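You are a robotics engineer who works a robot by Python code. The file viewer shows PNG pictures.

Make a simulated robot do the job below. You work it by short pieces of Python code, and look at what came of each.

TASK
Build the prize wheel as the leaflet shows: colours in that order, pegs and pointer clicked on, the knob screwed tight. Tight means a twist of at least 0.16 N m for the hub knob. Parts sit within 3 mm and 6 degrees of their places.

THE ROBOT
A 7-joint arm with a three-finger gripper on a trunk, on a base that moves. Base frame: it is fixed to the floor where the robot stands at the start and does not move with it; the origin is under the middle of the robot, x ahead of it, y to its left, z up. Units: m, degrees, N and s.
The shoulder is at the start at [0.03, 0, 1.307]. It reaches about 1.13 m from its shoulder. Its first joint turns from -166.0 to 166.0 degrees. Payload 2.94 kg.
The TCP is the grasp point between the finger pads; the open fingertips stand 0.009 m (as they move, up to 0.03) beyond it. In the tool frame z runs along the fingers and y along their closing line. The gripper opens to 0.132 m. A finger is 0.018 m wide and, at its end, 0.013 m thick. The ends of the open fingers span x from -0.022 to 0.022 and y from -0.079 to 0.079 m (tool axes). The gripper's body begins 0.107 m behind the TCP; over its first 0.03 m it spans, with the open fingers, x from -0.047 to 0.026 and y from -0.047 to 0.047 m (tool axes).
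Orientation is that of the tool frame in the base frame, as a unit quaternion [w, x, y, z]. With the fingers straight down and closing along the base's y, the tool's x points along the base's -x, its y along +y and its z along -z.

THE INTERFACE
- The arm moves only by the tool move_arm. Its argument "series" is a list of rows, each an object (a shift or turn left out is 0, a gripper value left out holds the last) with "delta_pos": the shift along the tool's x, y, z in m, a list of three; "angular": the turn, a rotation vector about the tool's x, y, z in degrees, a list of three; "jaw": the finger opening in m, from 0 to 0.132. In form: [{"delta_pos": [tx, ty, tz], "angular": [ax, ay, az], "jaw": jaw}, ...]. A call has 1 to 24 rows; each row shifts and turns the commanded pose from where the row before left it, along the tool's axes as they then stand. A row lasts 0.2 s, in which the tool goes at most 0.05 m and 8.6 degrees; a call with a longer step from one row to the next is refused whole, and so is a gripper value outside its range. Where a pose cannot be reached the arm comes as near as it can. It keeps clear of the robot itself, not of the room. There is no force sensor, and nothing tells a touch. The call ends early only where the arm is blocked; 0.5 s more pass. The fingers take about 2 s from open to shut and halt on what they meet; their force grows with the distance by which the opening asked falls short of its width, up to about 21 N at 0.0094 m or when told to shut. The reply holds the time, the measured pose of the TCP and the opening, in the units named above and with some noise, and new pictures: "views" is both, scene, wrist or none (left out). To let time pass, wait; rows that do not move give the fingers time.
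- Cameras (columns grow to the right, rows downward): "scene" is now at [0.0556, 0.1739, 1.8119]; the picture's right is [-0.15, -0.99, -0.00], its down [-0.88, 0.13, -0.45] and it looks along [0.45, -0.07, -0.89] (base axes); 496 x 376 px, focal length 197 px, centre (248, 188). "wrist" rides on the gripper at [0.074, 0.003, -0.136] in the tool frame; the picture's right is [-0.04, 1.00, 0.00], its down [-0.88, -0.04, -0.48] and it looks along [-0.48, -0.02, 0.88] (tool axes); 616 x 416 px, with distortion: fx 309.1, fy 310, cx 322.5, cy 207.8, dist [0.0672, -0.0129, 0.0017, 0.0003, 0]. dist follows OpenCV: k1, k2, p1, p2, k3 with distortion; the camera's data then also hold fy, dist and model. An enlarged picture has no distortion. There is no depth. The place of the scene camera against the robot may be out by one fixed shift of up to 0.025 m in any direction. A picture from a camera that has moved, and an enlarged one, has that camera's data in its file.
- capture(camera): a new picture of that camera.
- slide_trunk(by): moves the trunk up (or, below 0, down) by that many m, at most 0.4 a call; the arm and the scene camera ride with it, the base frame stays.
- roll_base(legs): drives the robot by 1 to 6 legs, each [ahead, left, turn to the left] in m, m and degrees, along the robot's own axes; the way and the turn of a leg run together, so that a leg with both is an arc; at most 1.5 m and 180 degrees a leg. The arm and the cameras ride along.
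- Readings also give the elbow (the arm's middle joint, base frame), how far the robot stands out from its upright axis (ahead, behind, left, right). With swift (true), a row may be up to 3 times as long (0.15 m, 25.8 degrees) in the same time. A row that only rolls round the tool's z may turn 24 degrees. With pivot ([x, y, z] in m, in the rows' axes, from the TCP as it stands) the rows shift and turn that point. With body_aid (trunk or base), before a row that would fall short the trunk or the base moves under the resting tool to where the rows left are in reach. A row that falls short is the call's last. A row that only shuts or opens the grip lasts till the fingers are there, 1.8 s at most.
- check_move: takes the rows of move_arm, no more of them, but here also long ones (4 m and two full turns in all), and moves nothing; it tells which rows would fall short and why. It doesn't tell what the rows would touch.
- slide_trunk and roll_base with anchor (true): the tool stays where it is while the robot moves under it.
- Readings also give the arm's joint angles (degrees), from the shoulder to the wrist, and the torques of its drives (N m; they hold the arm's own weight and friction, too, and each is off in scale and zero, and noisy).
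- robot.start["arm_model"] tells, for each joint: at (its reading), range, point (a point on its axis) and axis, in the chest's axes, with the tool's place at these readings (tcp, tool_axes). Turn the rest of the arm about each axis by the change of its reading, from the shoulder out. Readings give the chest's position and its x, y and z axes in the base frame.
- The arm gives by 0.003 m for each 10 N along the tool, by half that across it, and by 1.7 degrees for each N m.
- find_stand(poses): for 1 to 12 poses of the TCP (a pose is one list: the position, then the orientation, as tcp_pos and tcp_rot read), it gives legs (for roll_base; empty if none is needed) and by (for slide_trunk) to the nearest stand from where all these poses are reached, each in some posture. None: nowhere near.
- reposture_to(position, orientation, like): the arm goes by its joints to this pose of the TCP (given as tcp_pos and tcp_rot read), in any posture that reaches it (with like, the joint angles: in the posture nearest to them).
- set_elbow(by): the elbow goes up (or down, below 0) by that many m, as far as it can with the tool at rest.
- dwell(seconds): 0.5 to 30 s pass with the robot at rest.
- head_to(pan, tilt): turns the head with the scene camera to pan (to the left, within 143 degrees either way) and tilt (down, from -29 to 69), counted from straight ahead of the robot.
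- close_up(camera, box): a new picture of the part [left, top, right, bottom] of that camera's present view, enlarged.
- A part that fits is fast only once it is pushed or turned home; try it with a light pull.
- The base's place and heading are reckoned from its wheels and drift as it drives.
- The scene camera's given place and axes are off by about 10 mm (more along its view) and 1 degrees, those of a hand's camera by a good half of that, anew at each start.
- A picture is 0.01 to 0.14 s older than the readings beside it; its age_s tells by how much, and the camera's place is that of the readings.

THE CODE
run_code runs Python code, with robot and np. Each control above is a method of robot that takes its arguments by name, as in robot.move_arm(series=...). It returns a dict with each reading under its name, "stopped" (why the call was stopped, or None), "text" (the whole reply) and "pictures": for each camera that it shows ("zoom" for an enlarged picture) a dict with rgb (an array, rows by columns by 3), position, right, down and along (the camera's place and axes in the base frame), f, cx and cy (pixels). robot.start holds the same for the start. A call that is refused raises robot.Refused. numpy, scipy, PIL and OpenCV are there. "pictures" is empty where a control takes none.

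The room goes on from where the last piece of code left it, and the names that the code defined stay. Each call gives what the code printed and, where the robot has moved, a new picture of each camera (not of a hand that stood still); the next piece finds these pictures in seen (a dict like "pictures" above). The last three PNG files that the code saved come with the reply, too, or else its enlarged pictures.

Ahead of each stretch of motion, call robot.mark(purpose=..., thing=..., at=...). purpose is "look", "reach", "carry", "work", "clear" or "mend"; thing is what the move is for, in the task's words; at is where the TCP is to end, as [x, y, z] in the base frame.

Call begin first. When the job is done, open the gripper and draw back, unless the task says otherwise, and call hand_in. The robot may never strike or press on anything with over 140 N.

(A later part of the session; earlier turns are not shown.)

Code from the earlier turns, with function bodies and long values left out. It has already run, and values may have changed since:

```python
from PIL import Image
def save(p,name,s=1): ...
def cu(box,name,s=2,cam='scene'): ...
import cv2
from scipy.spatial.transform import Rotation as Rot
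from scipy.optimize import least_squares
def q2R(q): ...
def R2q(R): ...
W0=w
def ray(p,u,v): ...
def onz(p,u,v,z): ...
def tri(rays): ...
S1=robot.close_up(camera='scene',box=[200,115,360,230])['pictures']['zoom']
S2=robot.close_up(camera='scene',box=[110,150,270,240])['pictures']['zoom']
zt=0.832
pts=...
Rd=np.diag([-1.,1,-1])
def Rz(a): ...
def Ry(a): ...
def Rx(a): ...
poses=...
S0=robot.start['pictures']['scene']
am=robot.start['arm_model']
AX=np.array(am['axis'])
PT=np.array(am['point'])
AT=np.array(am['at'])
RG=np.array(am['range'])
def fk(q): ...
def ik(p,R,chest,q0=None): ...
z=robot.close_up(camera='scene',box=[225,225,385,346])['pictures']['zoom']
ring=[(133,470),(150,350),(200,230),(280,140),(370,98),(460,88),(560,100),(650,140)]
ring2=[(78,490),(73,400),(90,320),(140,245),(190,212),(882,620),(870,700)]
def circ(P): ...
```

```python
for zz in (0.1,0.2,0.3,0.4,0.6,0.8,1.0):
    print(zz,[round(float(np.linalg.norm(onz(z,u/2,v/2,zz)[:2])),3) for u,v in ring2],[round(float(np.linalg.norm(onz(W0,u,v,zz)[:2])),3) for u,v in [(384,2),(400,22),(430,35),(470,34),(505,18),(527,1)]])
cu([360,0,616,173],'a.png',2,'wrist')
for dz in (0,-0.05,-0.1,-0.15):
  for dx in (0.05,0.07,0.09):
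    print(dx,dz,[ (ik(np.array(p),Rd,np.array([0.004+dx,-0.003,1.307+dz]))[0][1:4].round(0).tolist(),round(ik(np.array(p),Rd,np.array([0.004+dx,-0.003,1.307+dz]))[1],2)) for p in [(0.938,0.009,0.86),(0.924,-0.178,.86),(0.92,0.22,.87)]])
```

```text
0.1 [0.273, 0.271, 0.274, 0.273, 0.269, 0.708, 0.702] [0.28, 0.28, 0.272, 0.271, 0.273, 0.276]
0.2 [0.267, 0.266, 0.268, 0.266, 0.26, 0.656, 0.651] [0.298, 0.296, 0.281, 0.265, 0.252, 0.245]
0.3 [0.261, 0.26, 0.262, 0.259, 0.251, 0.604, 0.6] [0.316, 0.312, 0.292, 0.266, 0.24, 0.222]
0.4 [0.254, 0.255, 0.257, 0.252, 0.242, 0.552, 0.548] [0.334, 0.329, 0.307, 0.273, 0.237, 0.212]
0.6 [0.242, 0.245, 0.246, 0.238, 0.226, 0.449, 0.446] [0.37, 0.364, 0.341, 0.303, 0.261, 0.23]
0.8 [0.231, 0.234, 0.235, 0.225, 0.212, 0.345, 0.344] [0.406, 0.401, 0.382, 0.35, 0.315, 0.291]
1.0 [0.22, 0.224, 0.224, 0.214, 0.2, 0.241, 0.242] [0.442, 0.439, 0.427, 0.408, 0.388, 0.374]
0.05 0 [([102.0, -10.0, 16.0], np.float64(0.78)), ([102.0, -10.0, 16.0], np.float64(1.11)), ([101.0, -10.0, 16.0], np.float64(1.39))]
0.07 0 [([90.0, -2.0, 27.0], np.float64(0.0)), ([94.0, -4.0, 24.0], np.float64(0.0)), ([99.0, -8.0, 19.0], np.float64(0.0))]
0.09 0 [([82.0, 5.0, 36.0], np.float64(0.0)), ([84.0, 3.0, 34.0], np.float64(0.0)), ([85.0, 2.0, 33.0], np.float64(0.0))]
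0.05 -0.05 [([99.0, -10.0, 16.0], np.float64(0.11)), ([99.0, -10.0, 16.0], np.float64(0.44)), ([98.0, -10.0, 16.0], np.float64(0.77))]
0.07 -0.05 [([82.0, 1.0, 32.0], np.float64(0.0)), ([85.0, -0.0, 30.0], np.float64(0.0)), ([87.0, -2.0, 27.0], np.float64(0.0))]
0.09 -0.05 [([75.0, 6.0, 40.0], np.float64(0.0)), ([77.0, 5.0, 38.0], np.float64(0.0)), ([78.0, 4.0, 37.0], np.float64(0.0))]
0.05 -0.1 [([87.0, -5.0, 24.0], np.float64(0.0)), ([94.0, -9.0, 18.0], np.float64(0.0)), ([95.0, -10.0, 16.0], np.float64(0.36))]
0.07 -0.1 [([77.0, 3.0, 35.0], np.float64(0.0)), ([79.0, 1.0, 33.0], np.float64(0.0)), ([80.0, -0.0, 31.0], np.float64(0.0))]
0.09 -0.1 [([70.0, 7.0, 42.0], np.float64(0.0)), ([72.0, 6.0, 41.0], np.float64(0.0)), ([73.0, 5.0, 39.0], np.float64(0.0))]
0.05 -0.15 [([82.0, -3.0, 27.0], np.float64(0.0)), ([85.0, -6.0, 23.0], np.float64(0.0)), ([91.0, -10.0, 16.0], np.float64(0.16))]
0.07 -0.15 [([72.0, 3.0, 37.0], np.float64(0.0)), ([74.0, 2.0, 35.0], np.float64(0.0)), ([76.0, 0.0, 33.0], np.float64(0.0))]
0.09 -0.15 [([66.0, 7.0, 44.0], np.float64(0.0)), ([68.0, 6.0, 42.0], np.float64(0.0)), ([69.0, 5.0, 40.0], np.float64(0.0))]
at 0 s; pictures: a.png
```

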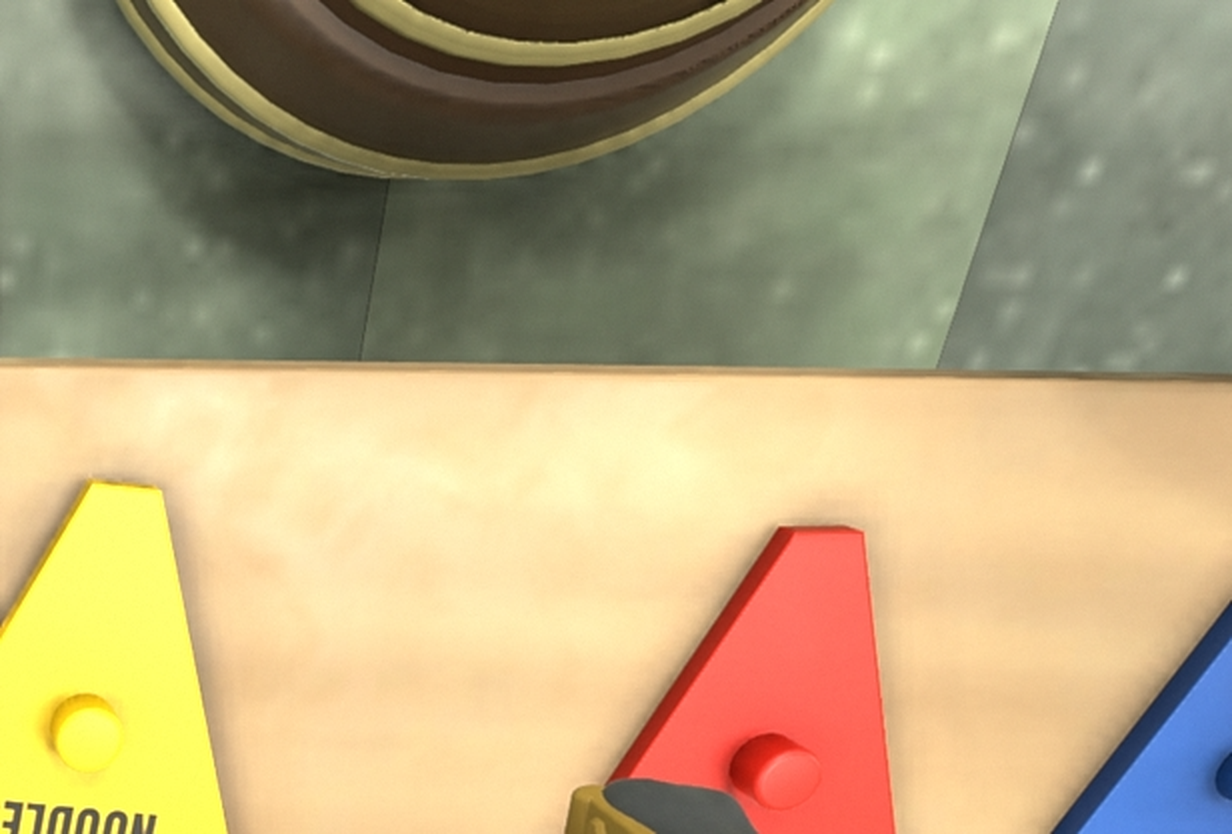

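```python
import time
robot.mark(purpose='reach',thing='washer (white) of the prize wheel',at=[0.415,-0.418,1.10])
r=robot.roll_base(legs=[[0.09,0,0]]); print(r['text']); last=r
```

```text
time: 1.8
tcp_pos: [0.4162, -0.4184, 1.0988]
tcp_rot: [-0.002, 0.0, 1.0, 0.001]
width: 0.132
joint angles: [54.8, 13.3, 25.5, 104.0, 0.0, 37.2, -54.9]
joint torques: [-1.4, -24.8, -20.92, -6.75, 0.3, 0.03, -0.24]
elbow: [0.2468, -0.1843, 1.6707]
trunk travel left (down, up): [-0.371, 0.169]
robot x, y, heading: [0.0901, 0.0009, 0.1]
stands out: [0.391, 0.277, 0.27, 0.505]
chest position: [0.0952, -0.0034, 1.3067]
chest axes: [[1.0, -0.0002, -0.0035], [0.0002, 1.0, 0.0023], [0.0035, -0.0023, 1.0]]
head pan, tilt: [-8.5, 62.9]
at 2 s; pictures: scene, wrist
```

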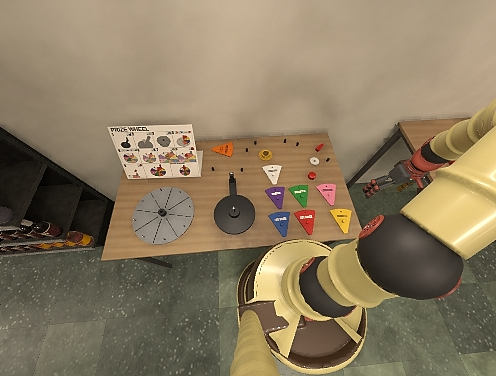

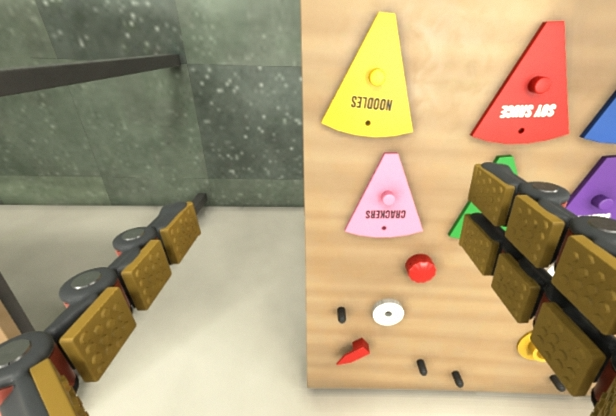

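```python
for i in range(4):
    r=robot.capture(camera='wrist'); w=r['pictures']['wrist']; print(r.keys(),w['position'],w['along'],w['right'],w['age_s']); time.sleep(0.2)
t=time.time()
for box in ([0,0,205,139],[205,139,411,277],[411,277,616,416]):
    r=robot.close_up(camera='wrist',box=box); z=r['pictures']['zoom']; print(r['text'],z['rgb'].shape,z['f'],z['cx'],z['cy'],z['position'])
print(time.time()-t)
```

```text
dict_keys(['stopped', 'text', 'taken', 'pictures']) [ 0.3428 -0.4134  1.235 ] [ 0.4707 -0.0177 -0.8821] [0.0422 0.9991 0.0025] 0.024
dict_keys(['stopped', 'text', 'taken', 'pictures']) [ 0.3428 -0.4134  1.235 ] [ 0.4707 -0.0177 -0.8821] [0.0422 0.9991 0.0025] 0.024
dict_keys(['stopped', 'text', 'taken', 'pictures']) [ 0.3428 -0.4134  1.235 ] [ 0.4707 -0.0177 -0.8821] [0.0422 0.9991 0.0025] 0.024
dict_keys(['stopped', 'text', 'taken', 'pictures']) [ 0.3428 -0.4134  1.235 ] [ 0.4707 -0.0177 -0.8821] [0.0422 0.9991 0.0025] 0.024
3.08 times; it has an f, cx and cy of its own (417, 616, 3) 950.9 948.7 618.9 [ 0.3428 -0.4134  1.235 ]
3.01 times; it has an f, cx and cy of its own (417, 616, 3) 931.1 350.7 208.0 [ 0.3428 -0.4134  1.235 ]
3.08 times; it has an f, cx and cy of its own (417, 616, 3) 952.0 -254.4 -201.2 [ 0.3428 -0.4134  1.235 ]
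2.5464627742767334
at 2 s; pictures: 028_zoom.png, 029_zoom.png, 030_zoom.png
```

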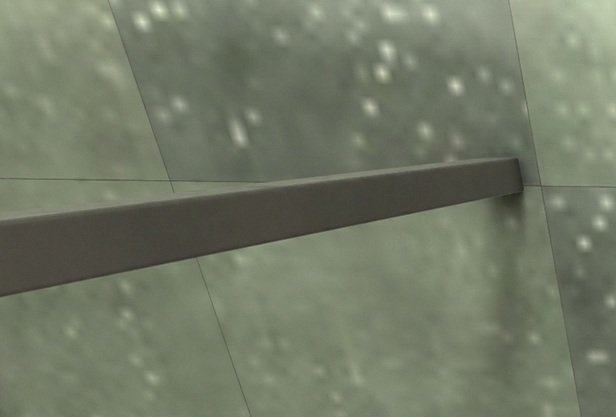

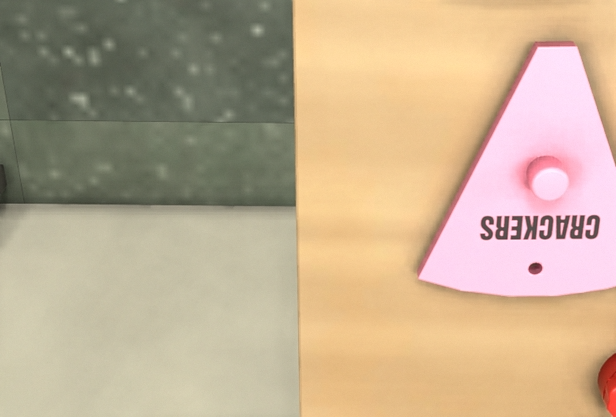

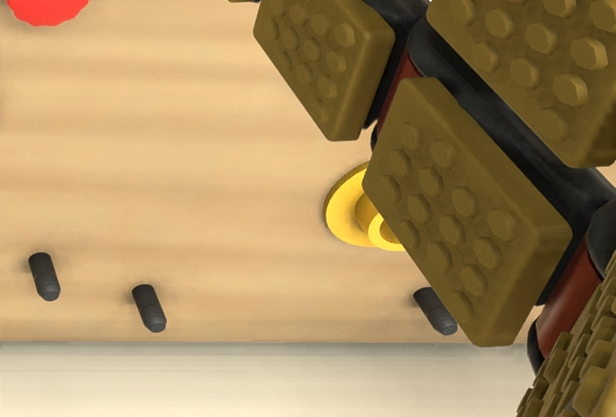

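```python
import pickle
DS=[]   # stored views
def big(cam='wrist',k=3,box=None,F=None):
    Wd,H=(616,416) if cam=='wrist' else (496,376)
    f0=310 if cam=='wrist' else 197
    if box is None: box=[0,0,Wd,H]
    tw,th=Wd/k,H/k
    nx=max(1,int(np.ceil((box[2]-box[0]-tw)/(tw*0.93)-1e-6))+1);ny=max(1,int(np.ceil((box[3]-box[1]-th)/(th*0.93)-1e-6))+1)
    xs=np.linspace(box[0],box[2]-tw,nx) if nx>1 else [min(max((box[0]+box[2]-tw)/2,0),Wd-tw)]
    ys=np.linspace(box[1],box[3]-th,ny) if ny>1 else [min(max((box[1]+box[3]-th)/2,0),H-th)]
    T=[robot.close_up(camera=cam,box=[float(x),float(y),float(min(Wd,x+tw)),float(min(H,y+th))])['pictures']['zoom'] for y in ys for x in xs]
    F=F or f0*k
    ex=[( -t['cx']/t['f'],(t['rgb'].shape[1]-t['cx'])/t['f'],-t['cy']/t['f'],(t['rgb'].shape[0]-t['cy'])/t['f']) for t in T];ex=np.array(ex)
    x0,x1,y0,y1=ex[:,0].min(),ex[:,1].max(),ex[:,2].min(),ex[:,3].max()
    cx,cy=-x0*F,-y0*F;Wb,Hb=int((x1-x0)*F),int((y1-y0)*F)
    acc=np.zeros((Hb,Wb,3),np.float32);wt=np.zeros((Hb,Wb),np.float32)
    for t in T:
        s=F/t['f'];h,w=t['rgb'].shape[:2]
        # continuous coords: pixel centre = index+0.5
        M=np.array([[s,0,cx-s*t['cx']+0.5*s-0.5],[0,s,cy-s*t['cy']+0.5*s-0.5]])
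        m=np.minimum.outer(np.minimum(np.arange(h),np.arange(h)[::-1]),np.minimum(np.arange(w),np.arange(w)[::-1])).astype(np.float32).clip(0,12)
        a=cv2.warpAffine(t['rgb'],M,(Wb,Hb),flags=cv2.INTER_CUBIC,borderMode=cv2.BORDER_REPLICATE).astype(np.float32);m=cv2.warpAffine(m,M,(Wb,Hb))
        acc+=a*m[...,None];wt+=m
    P={k_:T[0][k_] for k_ in('position','right','down','along')}
    P.update(rgb=(acc/np.maximum(wt,1e-6)[...,None]).clip(0,255).astype(np.uint8),f=F,cx=cx,cy=cy,cam=cam,tcp=np.array(last['tcp_pos']),R=q2R(last['tcp_rot']),width=last['width'],CP=CP.copy(),CR=CR.copy(),id=len(DS))
    DS.append(P); return P
CP=np.array(last['tcp_pos']);CR=Rd.copy();CJ=0.132;CY=0.0
def plan(wps,v=0.22,w=40.,blend=0.04,acc=0.6,vend=None):
    """wps: list of (pos,yaw,jaw); returns samples (pos,yaw,jaw), one per row"""
    P=[np.r_[CP,CY,CJ]]+[np.r_[p,CY if y is None else y,CJ if j is None else j] for p,y,j in wps]
    for i,(p,y,j) in enumerate(wps):
        if y is None:P[i+1][3]=P[i][3]
        if j is None:P[i+1][4]=P[i][4]
    D=[P[0]]
    for i in range(1,len(P)):
        if i<len(P)-1:
            a,b,c=P[i-1],P[i],P[i+1]
            l1=np.linalg.norm((b-a)[:3]);l2=np.linalg.norm((c-b)[:3]);bl=min(blend,0.5*l1,0.5*l2)
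            s=b+(a-b)*bl/max(l1,1e-9);e=b+(c-b)*bl/max(l2,1e-9);st=D[-1]
            D+=[st+(s-st)*t for t in np.linspace(0,1,120)[1:]]
            D+=[(1-t)**2*s+2*t*(1-t)*b+t*t*e for t in np.linspace(0,1,60)[1:]]
        else:
            st=D[-1];D+=[st+(P[i]-st)*t for t in np.linspace(0,1,120)[1:]]
    D=np.array(D);d=np.diff(D,axis=0)
    ds=np.maximum(np.maximum(np.linalg.norm(d[:,:3],axis=1),np.abs(d[:,3])*v/w),1e-9);S=np.r_[0,np.cumsum(ds)];L=S[-1]
    Sm=(S[1:]+S[:-1])/2
    vv=np.minimum(v,np.minimum(np.sqrt(2*acc*Sm),np.sqrt(2*(acc if vend is None else vend)*(L-Sm))))
    Tt=np.r_[0,np.cumsum(ds/np.maximum(vv,1e-4))];n=max(1,int(np.ceil(Tt[-1]/0.2)))
    ts=np.linspace(0,Tt[-1],n+1)[1:]
    return np.array([np.interp(ts,Tt,D[:,k]) for k in range(5)]).T
def torows(Sm,jawlead=True):
    p,R=CP.copy(),CR.copy();rows=[]
    for s in Sm:
        Rn=Rz(s[3])@TILT@Rd
        rows.append({'delta_pos':(R.T@(s[:3]-p)).tolist(),'angular':Rot.from_matrix(R.T@Rn).as_rotvec(degrees=True).tolist(),'jaw':float(np.clip(s[4],0,0.132))})
        p,R=s[:3].copy(),Rn
    return rows,p,R
TILT=np.eye(3);LOG=[]
def yawof(R): return float(np.degrees(np.arctan2(-R[1,0],-R[0,0])))
def report(r):
    R=q2R(r['tcp_rot']);e=np.array(r['tcp_pos'])-CP
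    LOG.append((CP.copy(),CY,r['tcp_pos'],r['tcp_rot'],r['width'],r['joint angles'],r['joint torques']))
    print('t',r['time'],'stop',r['stopped'],'tcp',r['tcp_pos'],'err mm',(e*1000).round(1),'rot err',Rot.from_matrix(R@CR.T).as_rotvec(degrees=True).round(2),'w',r['width'],'q',r['joint angles'],'tau',r['joint torques'],'chest z',r['chest position'][2])
def run(Sm):
    global CP,CR,CY,CJ,last
    for i in range(0,len(Sm),24):
        part=Sm[i:i+24];rows,p,R=torows(part)
        r=robot.move_arm(series=rows);last=r
        CP,CR,CY,CJ=p,R,float(part[-1][3]),float(part[-1][4]);report(r)
        if r['stopped']: print(r['text']);raise RuntimeError('stopped')
    return r
def go(wps,**k):
    Sm=plan(wps,**k); 
    if len(Sm)>24: print('rows',len(Sm))
    return run(Sm)
def chk(wps,**k):
    Sm=plan(wps,**k);rows,_,_=torows(Sm[:24]);print(len(Sm),robot.check_move(series=rows)['text'])
def grip(j,extra=0):
    global CJ,last
    r=robot.move_arm(series=[{'jaw':j}]+[{}]*extra);CJ=j;last=r;report(r);return r
t=time.time();B=big();print(time.time()-t,B['rgb'].shape);save(B,'a.png')
SB=big('scene',6,[95,115,360,262]);save(SB,'b.png');print(time.time()-t)
```

```text
18.494215726852417 (1222, 1784, 3)
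30.70914387702942
at 2 s; pictures: a.png, b.png
```

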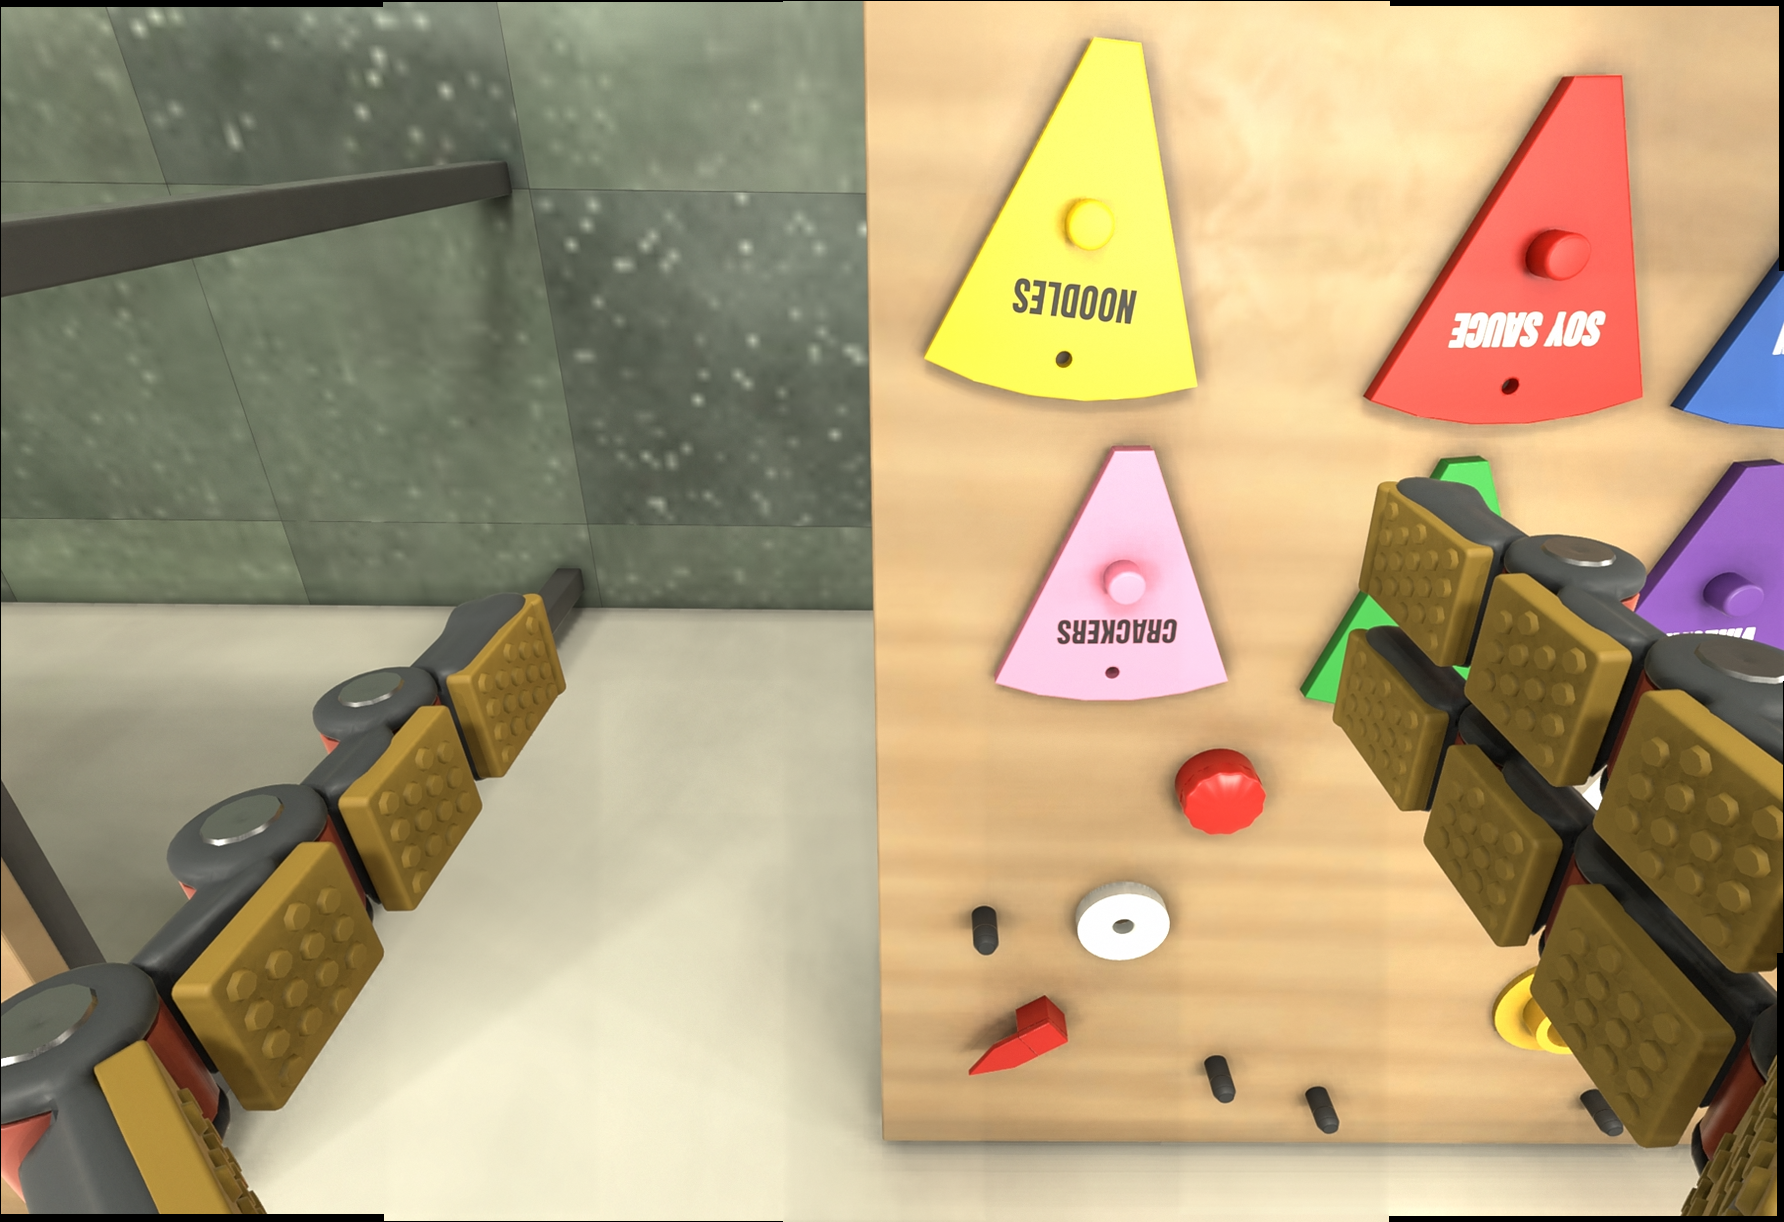

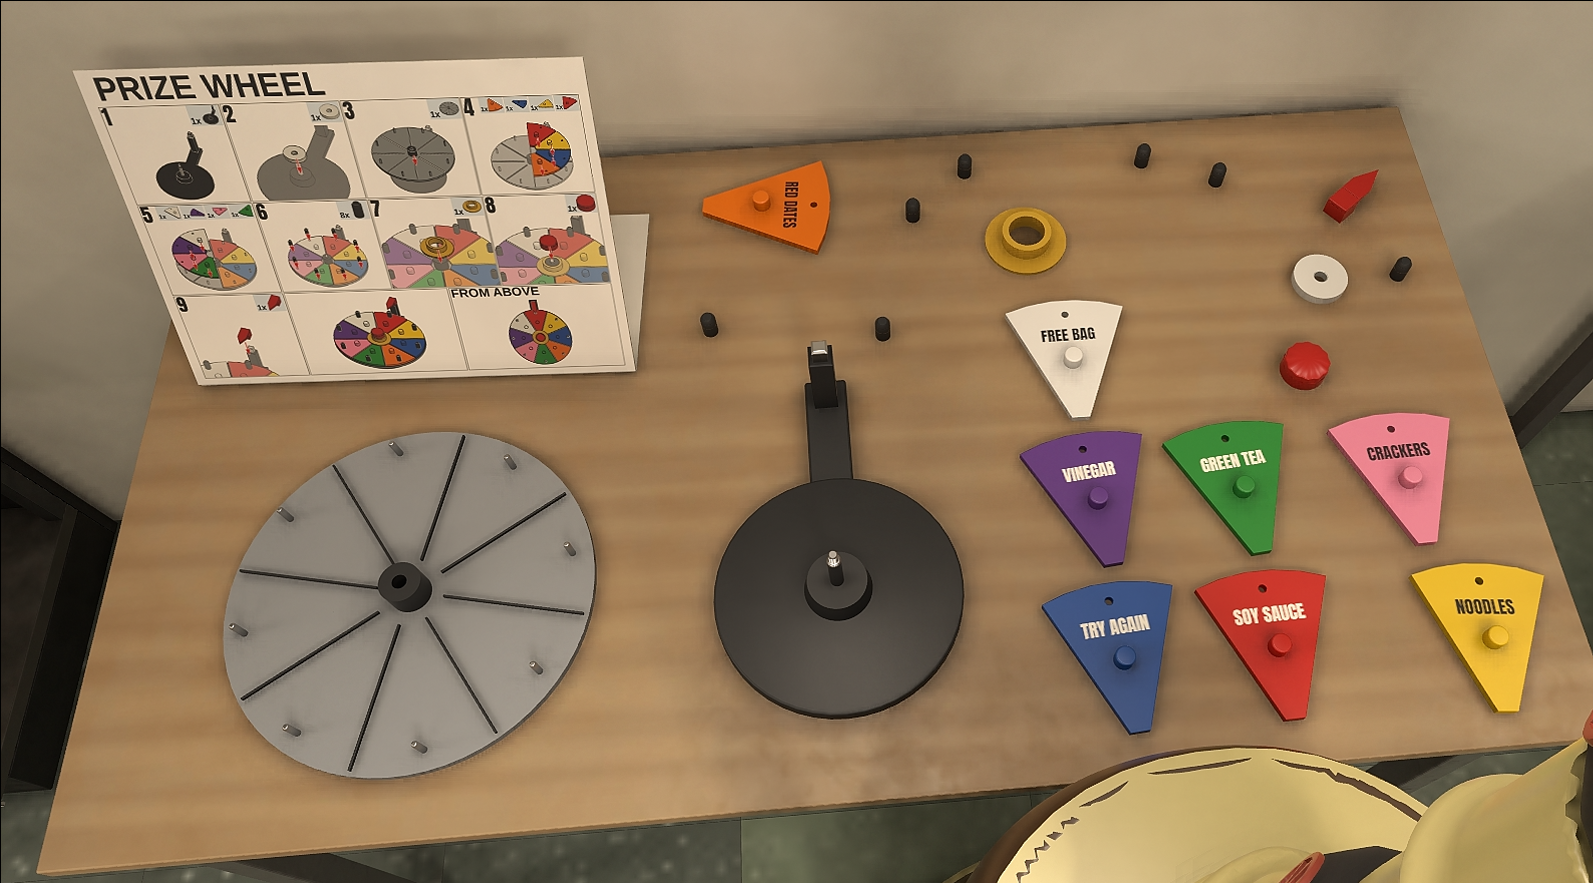

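```python
cu([350,95,496,206],'a.png',2)
cu([0,120,170,270],'b.png',2)
z=cu([185,140,265,200],'c.png',2)
im=np.array(Image.open('c.png')).astype(float)/255; Image.fromarray((im**0.5*255).astype(np.uint8)).save('c.png')
```

```text
at 2 s; pictures: a.png, b.png, c.png
```

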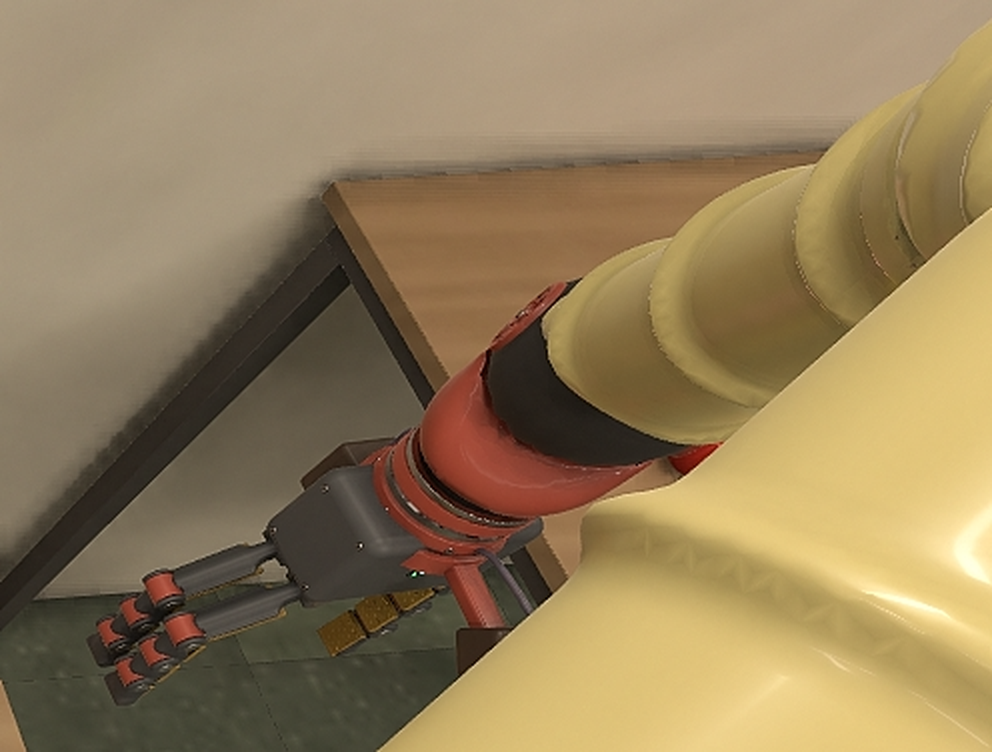

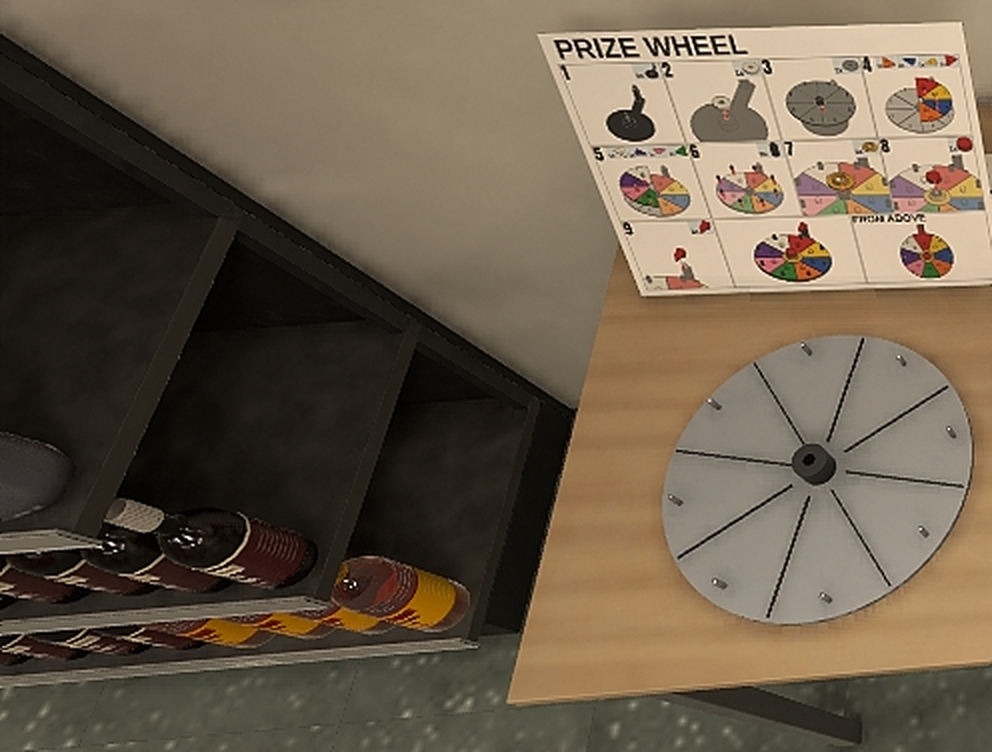

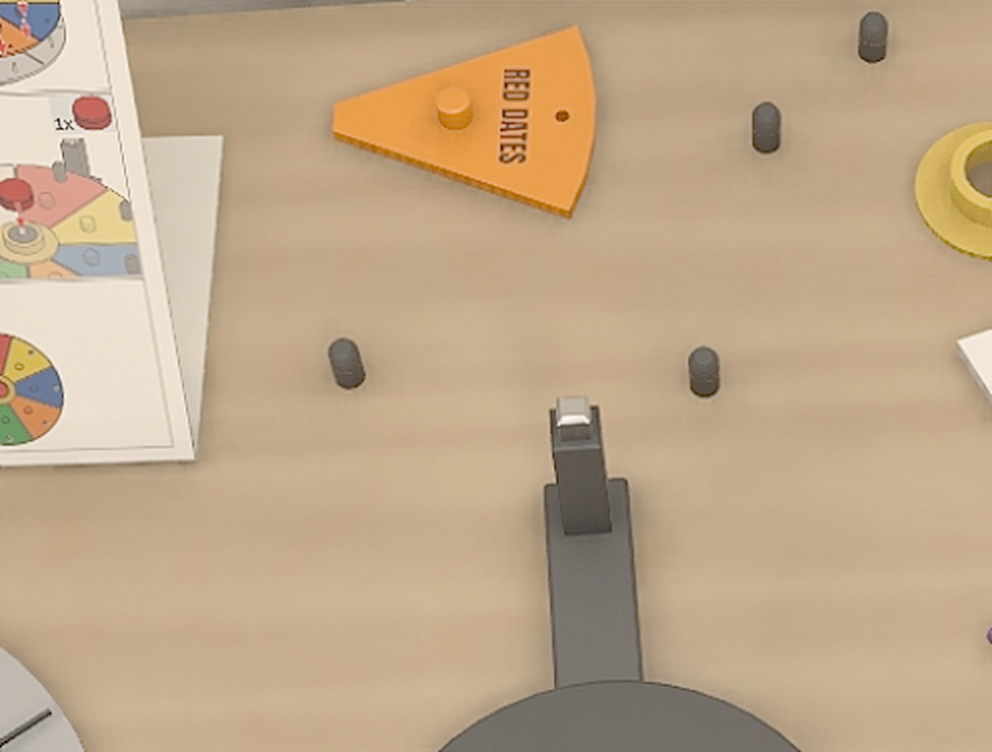

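```python
robot.mark(purpose='reach',thing='white washer',at=[0.752,-0.317,0.865])
go([((0.72,-0.325,1.0),0,0.075),((0.752,-0.317,0.935),0,0.075)],blend=0.06)
B=big(box=[100,0,616,416]);save(B,'a.png')
cu([350,95,496,206],'b.png',2)
```

```text
t 5.3 stop None tcp [0.749, -0.3146, 0.9358] err mm [-3.   2.4  0.8] rot err [-0.11  0.23 -0.11] w 0.0746 q [26.6, 49.1, 20.9, 68.5, -0.1, 41.4, -26.4] tau [-1.69, -36.78, -24.95, -7.87, 0.32, 0.11, -0.21] chest z 1.3051
at 5 s; pictures: scene, wrist, a.png, b.png
```

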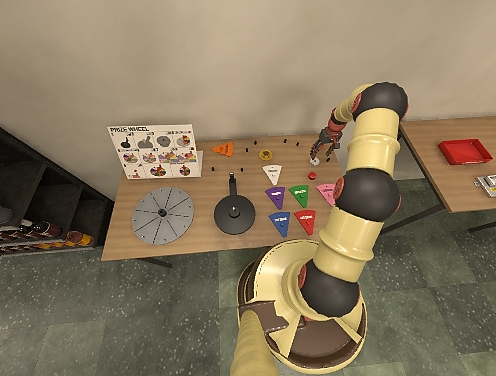

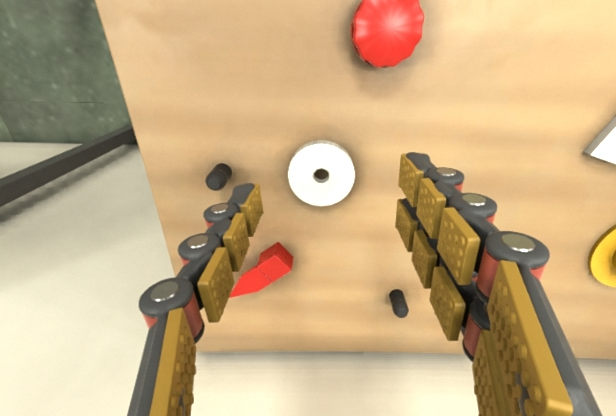

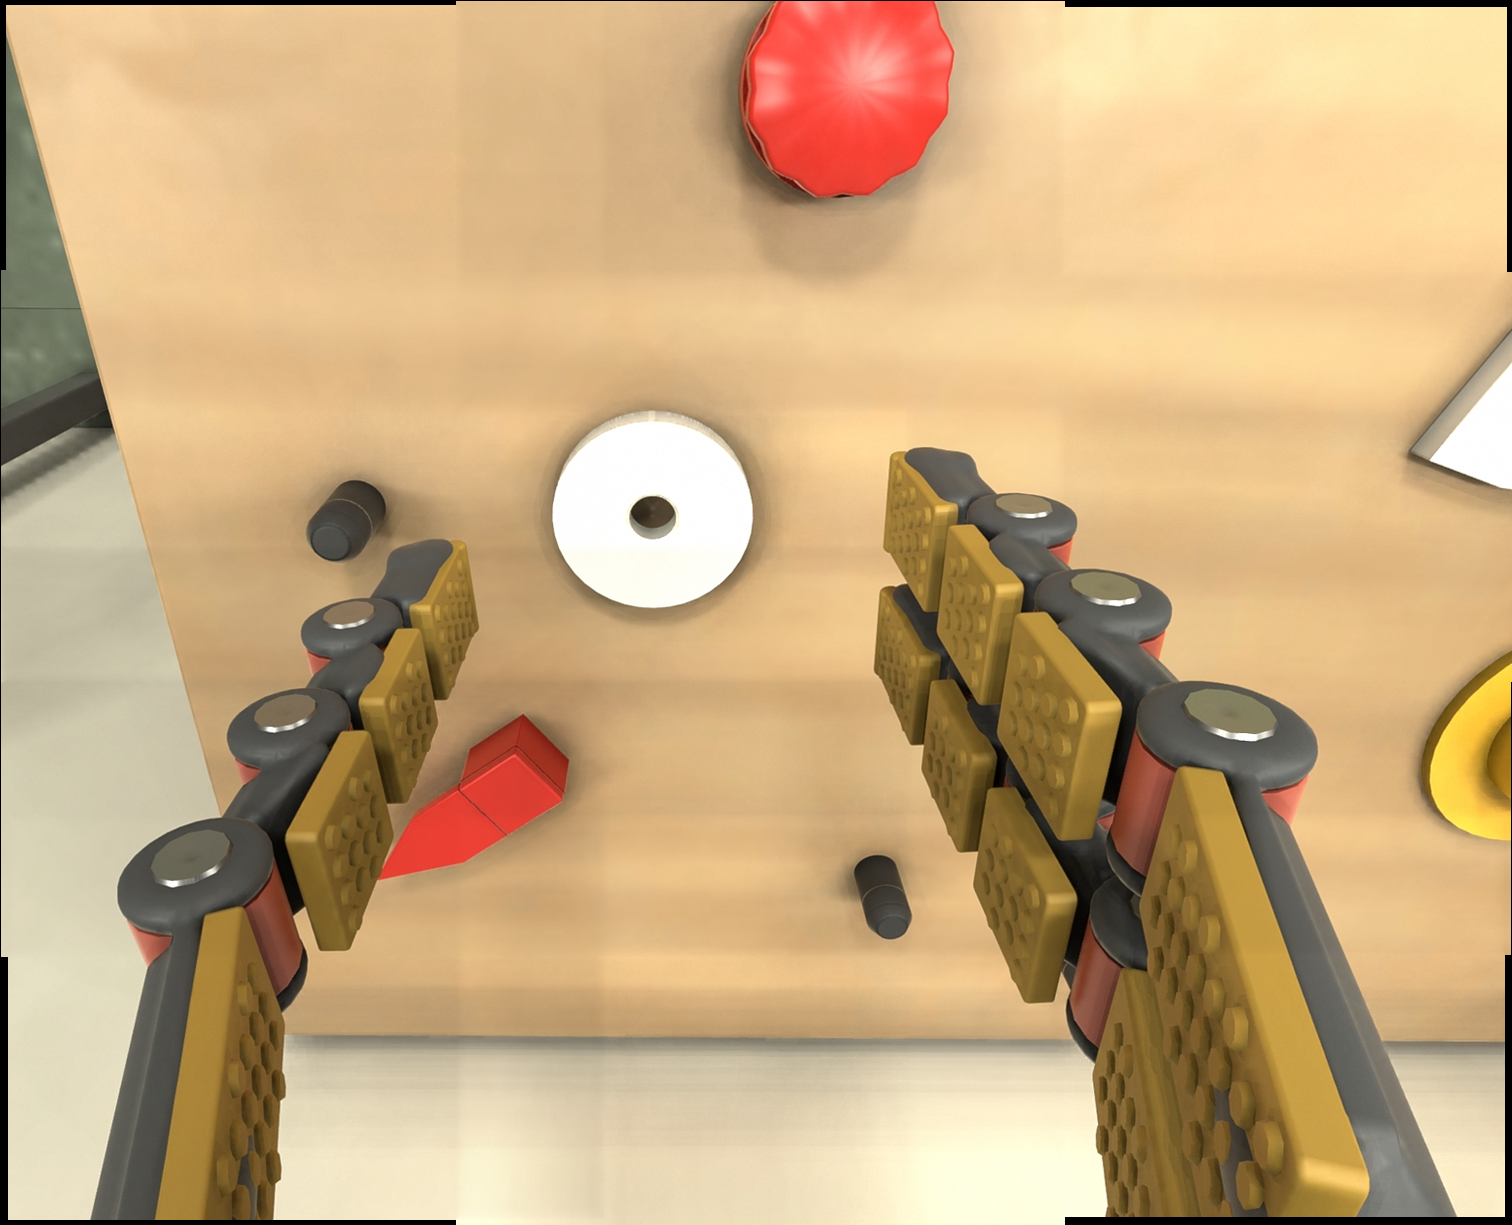

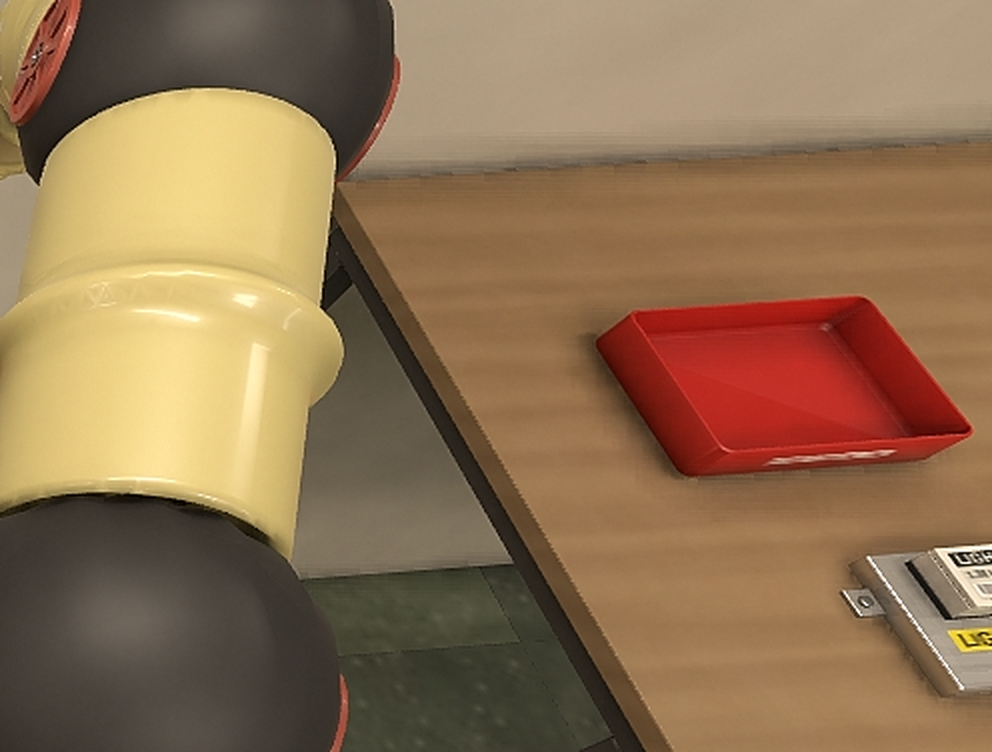

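```python
def camtool(P):
    Rc=np.array([P['right'],P['down'],P['along']]).T
    return P['R'].T@(np.array(P['position'])-P['tcp']),P['R'].T@Rc
for P in (DS[0],DS[2]): print(camtool(P))
A,B=DS[0],DS[2]
for k,a,b in [('washer',(1123,926),(653,517)),('ptr tip',(970,1074),(379,879)),('ptr corner',(1049,1018),(516,746)),('ptr c2',(1067,1037),(563,799)),('ptr bottom',(1046,996),(523,715)),('peg5 top',(985,946),(331,541)),('peg4 top',(1225,1095),(891,927))]:
    print(k,tri([ray(A,*a),ray(B,*b)]))
def tray(P,u,v):
    o,d=ray(P,u,v);return P['R'].T@(o-P['tcp']),P['R'].T@d
for P,L,Rr in [(A,[(541,596),(565,688)],[(1380,485),(1360,590),(1349,633),(1333,718)]),(B,[(466,544),(478,630)],[(891,455),(884,545),(881,590),(874,668)])]:
    for s,pts_ in ((-1,L),(1,Rr)):
        for u,v in pts_:
            o,d=tray(P,u,v);print(s,(o+d*(s*P['width']/2-o[1])/d[1])*1000)
```

```text
(array([ 0.0739,  0.0053, -0.1359]), array([[-0.0422, -0.8794, -0.4742],
       [ 0.9991, -0.0375, -0.0195],
       [-0.0007, -0.4747,  0.8802]]))
(array([ 0.0722,  0.0035, -0.136 ]), array([[-0.042 , -0.8786, -0.4758],
       [ 0.9992, -0.0374, -0.0193],
       [-0.0008, -0.4761,  0.8793]]))
washer (array([ 0.7743, -0.3151,  0.8342]), [np.float64(0.0010958841791019725), np.float64(0.0010958841791019166)])
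ptr tip (array([ 0.8899, -0.4091,  0.8472]), [np.float64(0.0015562118202251925), np.float64(0.0015562118202251225)])
ptr corner (array([ 0.8414, -0.3592,  0.8446]), [np.float64(0.001503700748108238), np.float64(0.0015037007481081507)])
ptr c2 (array([ 0.8644, -0.3472,  0.8414]), [np.float64(0.0018979551162030238), np.float64(0.00189795511620315)])
ptr bottom (array([ 0.8417, -0.3592,  0.828 ]), [np.float64(0.0015133719031990647), np.float64(0.0015133719031990016)])
peg5 top (array([ 0.7702, -0.3983,  0.8504]), [np.float64(0.0014278155964737348), np.float64(0.0014278155964738428)])
peg4 top (array([ 0.9281, -0.2396,  0.8396]), [np.float64(0.0011360548326276798), np.float64(0.001136054832627459)])
-1 [  1.5504 -66.       9.8784]
-1 [-17.5464 -66.       9.5639]
1 [ 25.6942  66.     -14.1585]
1 [  9.5015  66.     -14.4354]
1 [  1.8352  66.     -13.7103]
1 [-13.5342  66.     -13.9912]
-1 [ -2.0613 -37.3     33.0778]
-1 [-21.1647 -37.3     32.1279]
1 [24.6104 37.3    -0.4363]
1 [ 9.7477 37.3    -0.6452]
1 [ 1.925  37.3    -1.0829]
1 [-13.2605  37.3     -0.6703]
at 5 s; pictures: none, as the robot has not moved
```

```python
SB2=big('scene',6,[200,115,360,240]);save(SB2,'a.png',1.5)
print(SB2['position'],SB2['along'],DS[1]['position'],DS[1]['along'])
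def crop(P,u,v,r,s):
    im=cv2.getRectSubPix(P['rgb'],(2*r,2*r),(u-0.5,v-0.5));return cv2.resize(im,None,fx=s,fy=s,interpolation=cv2.INTER_CUBIC)
def sheet(items,name,r=20,s=6,cols=6):
    T=[]
    for P,u,v in items:
        c=crop(P,u,v,r,s).copy();m=r*s
        for a,b in [((m-25,m),(m-8,m)),((m+8,m),(m+25,m)),((m,m-25),(m,m-8)),((m,m+8),(m,m+25))]: cv2.line(c,a,b,(0,255,255),1)
        cv2.putText(c,'%d:%.0f,%.0f'%(P['id'],u,v),(3,14),0,0.5,(0,255,0),1);T.append(c)
    while len(T)%cols: T.append(np.zeros_like(T[0]))
    Image.fromarray(np.vstack([np.hstack(T[i:i+cols]) for i in range(0,len(T),cols)])).save(name)
```

```text
[0.1516 0.1746 1.8116] [ 0.4452 -0.0663 -0.893 ] [0.1475 0.1735 1.8118] [ 0.4473 -0.0657 -0.892 ]
at 5 s; pictures: a.png
```

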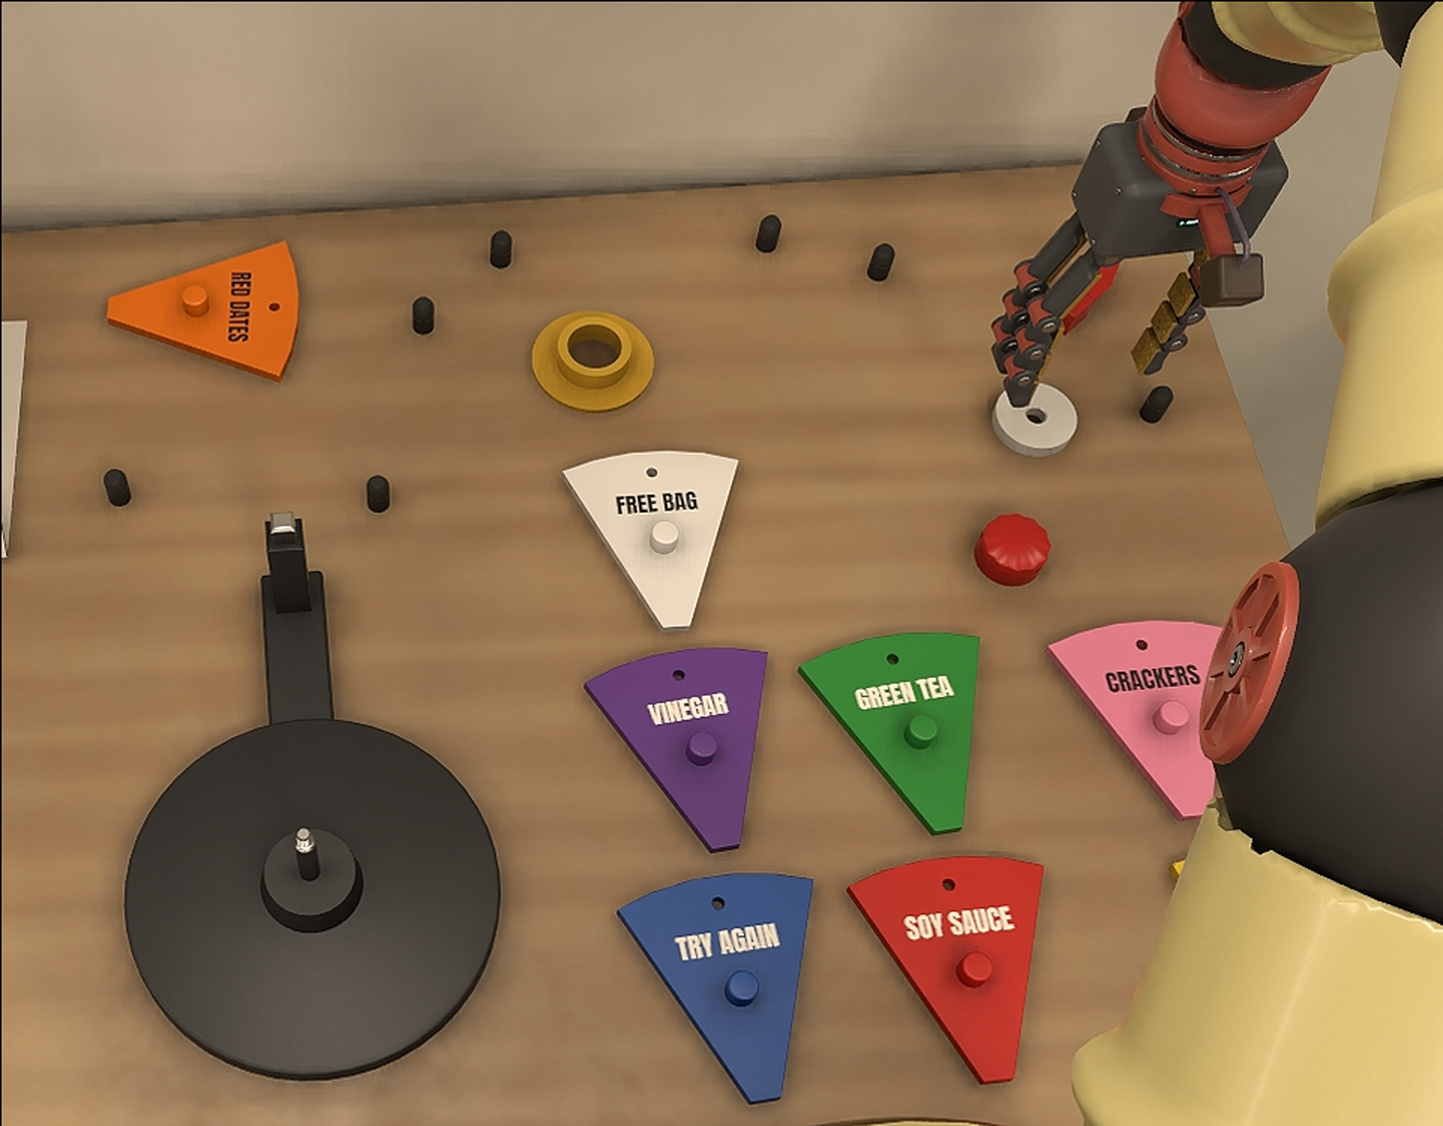

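```python
def camR(P): 
    M=np.array([P['right'],P['down'],P['along']]).T;U,_,Vt=np.linalg.svd(M);return U@Vt
OBS={'yhole':{0:(1064,359),1:(1479,580)},'yc-':{0:(924,358),1:(1544,576)},'yc+':{0:(1197,386),1:(1411,574)},
'rhole':{0:(1510,385),1:(1262,588),3:(949/1.5,884/1.5)},'khole':{0:(1112,672),1:(1391,429),3:(1141/1.5,644/1.5)},
'kc-':{0:(996,683),1:(1450,418)},'kc+':{0:(1227,680),1:(1328,428),3:(1047/1.5,647/1.5)},'rc+':{0:(1642,396),1:(1195,591),3:(847/1.5,887/1.5)},
'washer':{0:(1123,926),1:(1320,277),2:(653,517),3:(1036/1.5,415/1.5)},'ptip':{0:(970,1074),1:(1378,170),2:(379,879)},'pcor':{0:(1049,1018),2:(516,746)},'pbot':{0:(1046,996),2:(523,715),1:(1341,223)},
'wc-':{2:(1417,459),1:(1122,306),3:(738/1.5,460/1.5)},'tcorner':{0:(883,1139),1:(1398,107)},'peg5':{0:(985,946),2:(331,541),1:(1404,261),3:(1162/1.5,393/1.5)},'peg4':{0:(1225,1095),2:(891,927),1:(1220,167),3:(884/1.5,250/1.5)},
'th+':{2:(466,544),3:(1146/1.5,373/1.5)},'th-':{2:(478,630),3:(1132/1.5,355/1.5)},'whole':{1:(1064,314),3:(651/1.5,472/1.5)},'ohole':{1:(814,204),3:(274/1.5,307/1.5)},'bhole':{1:(1108,601),3:(718/1.5,903/1.5)}}
sheet([(DS[i],*uv) for k,o in OBS.items() for i,uv in o.items()][:48],'a.png',r=16,s=6,cols=8)
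```

```text
at 5 s; pictures: a.png
```

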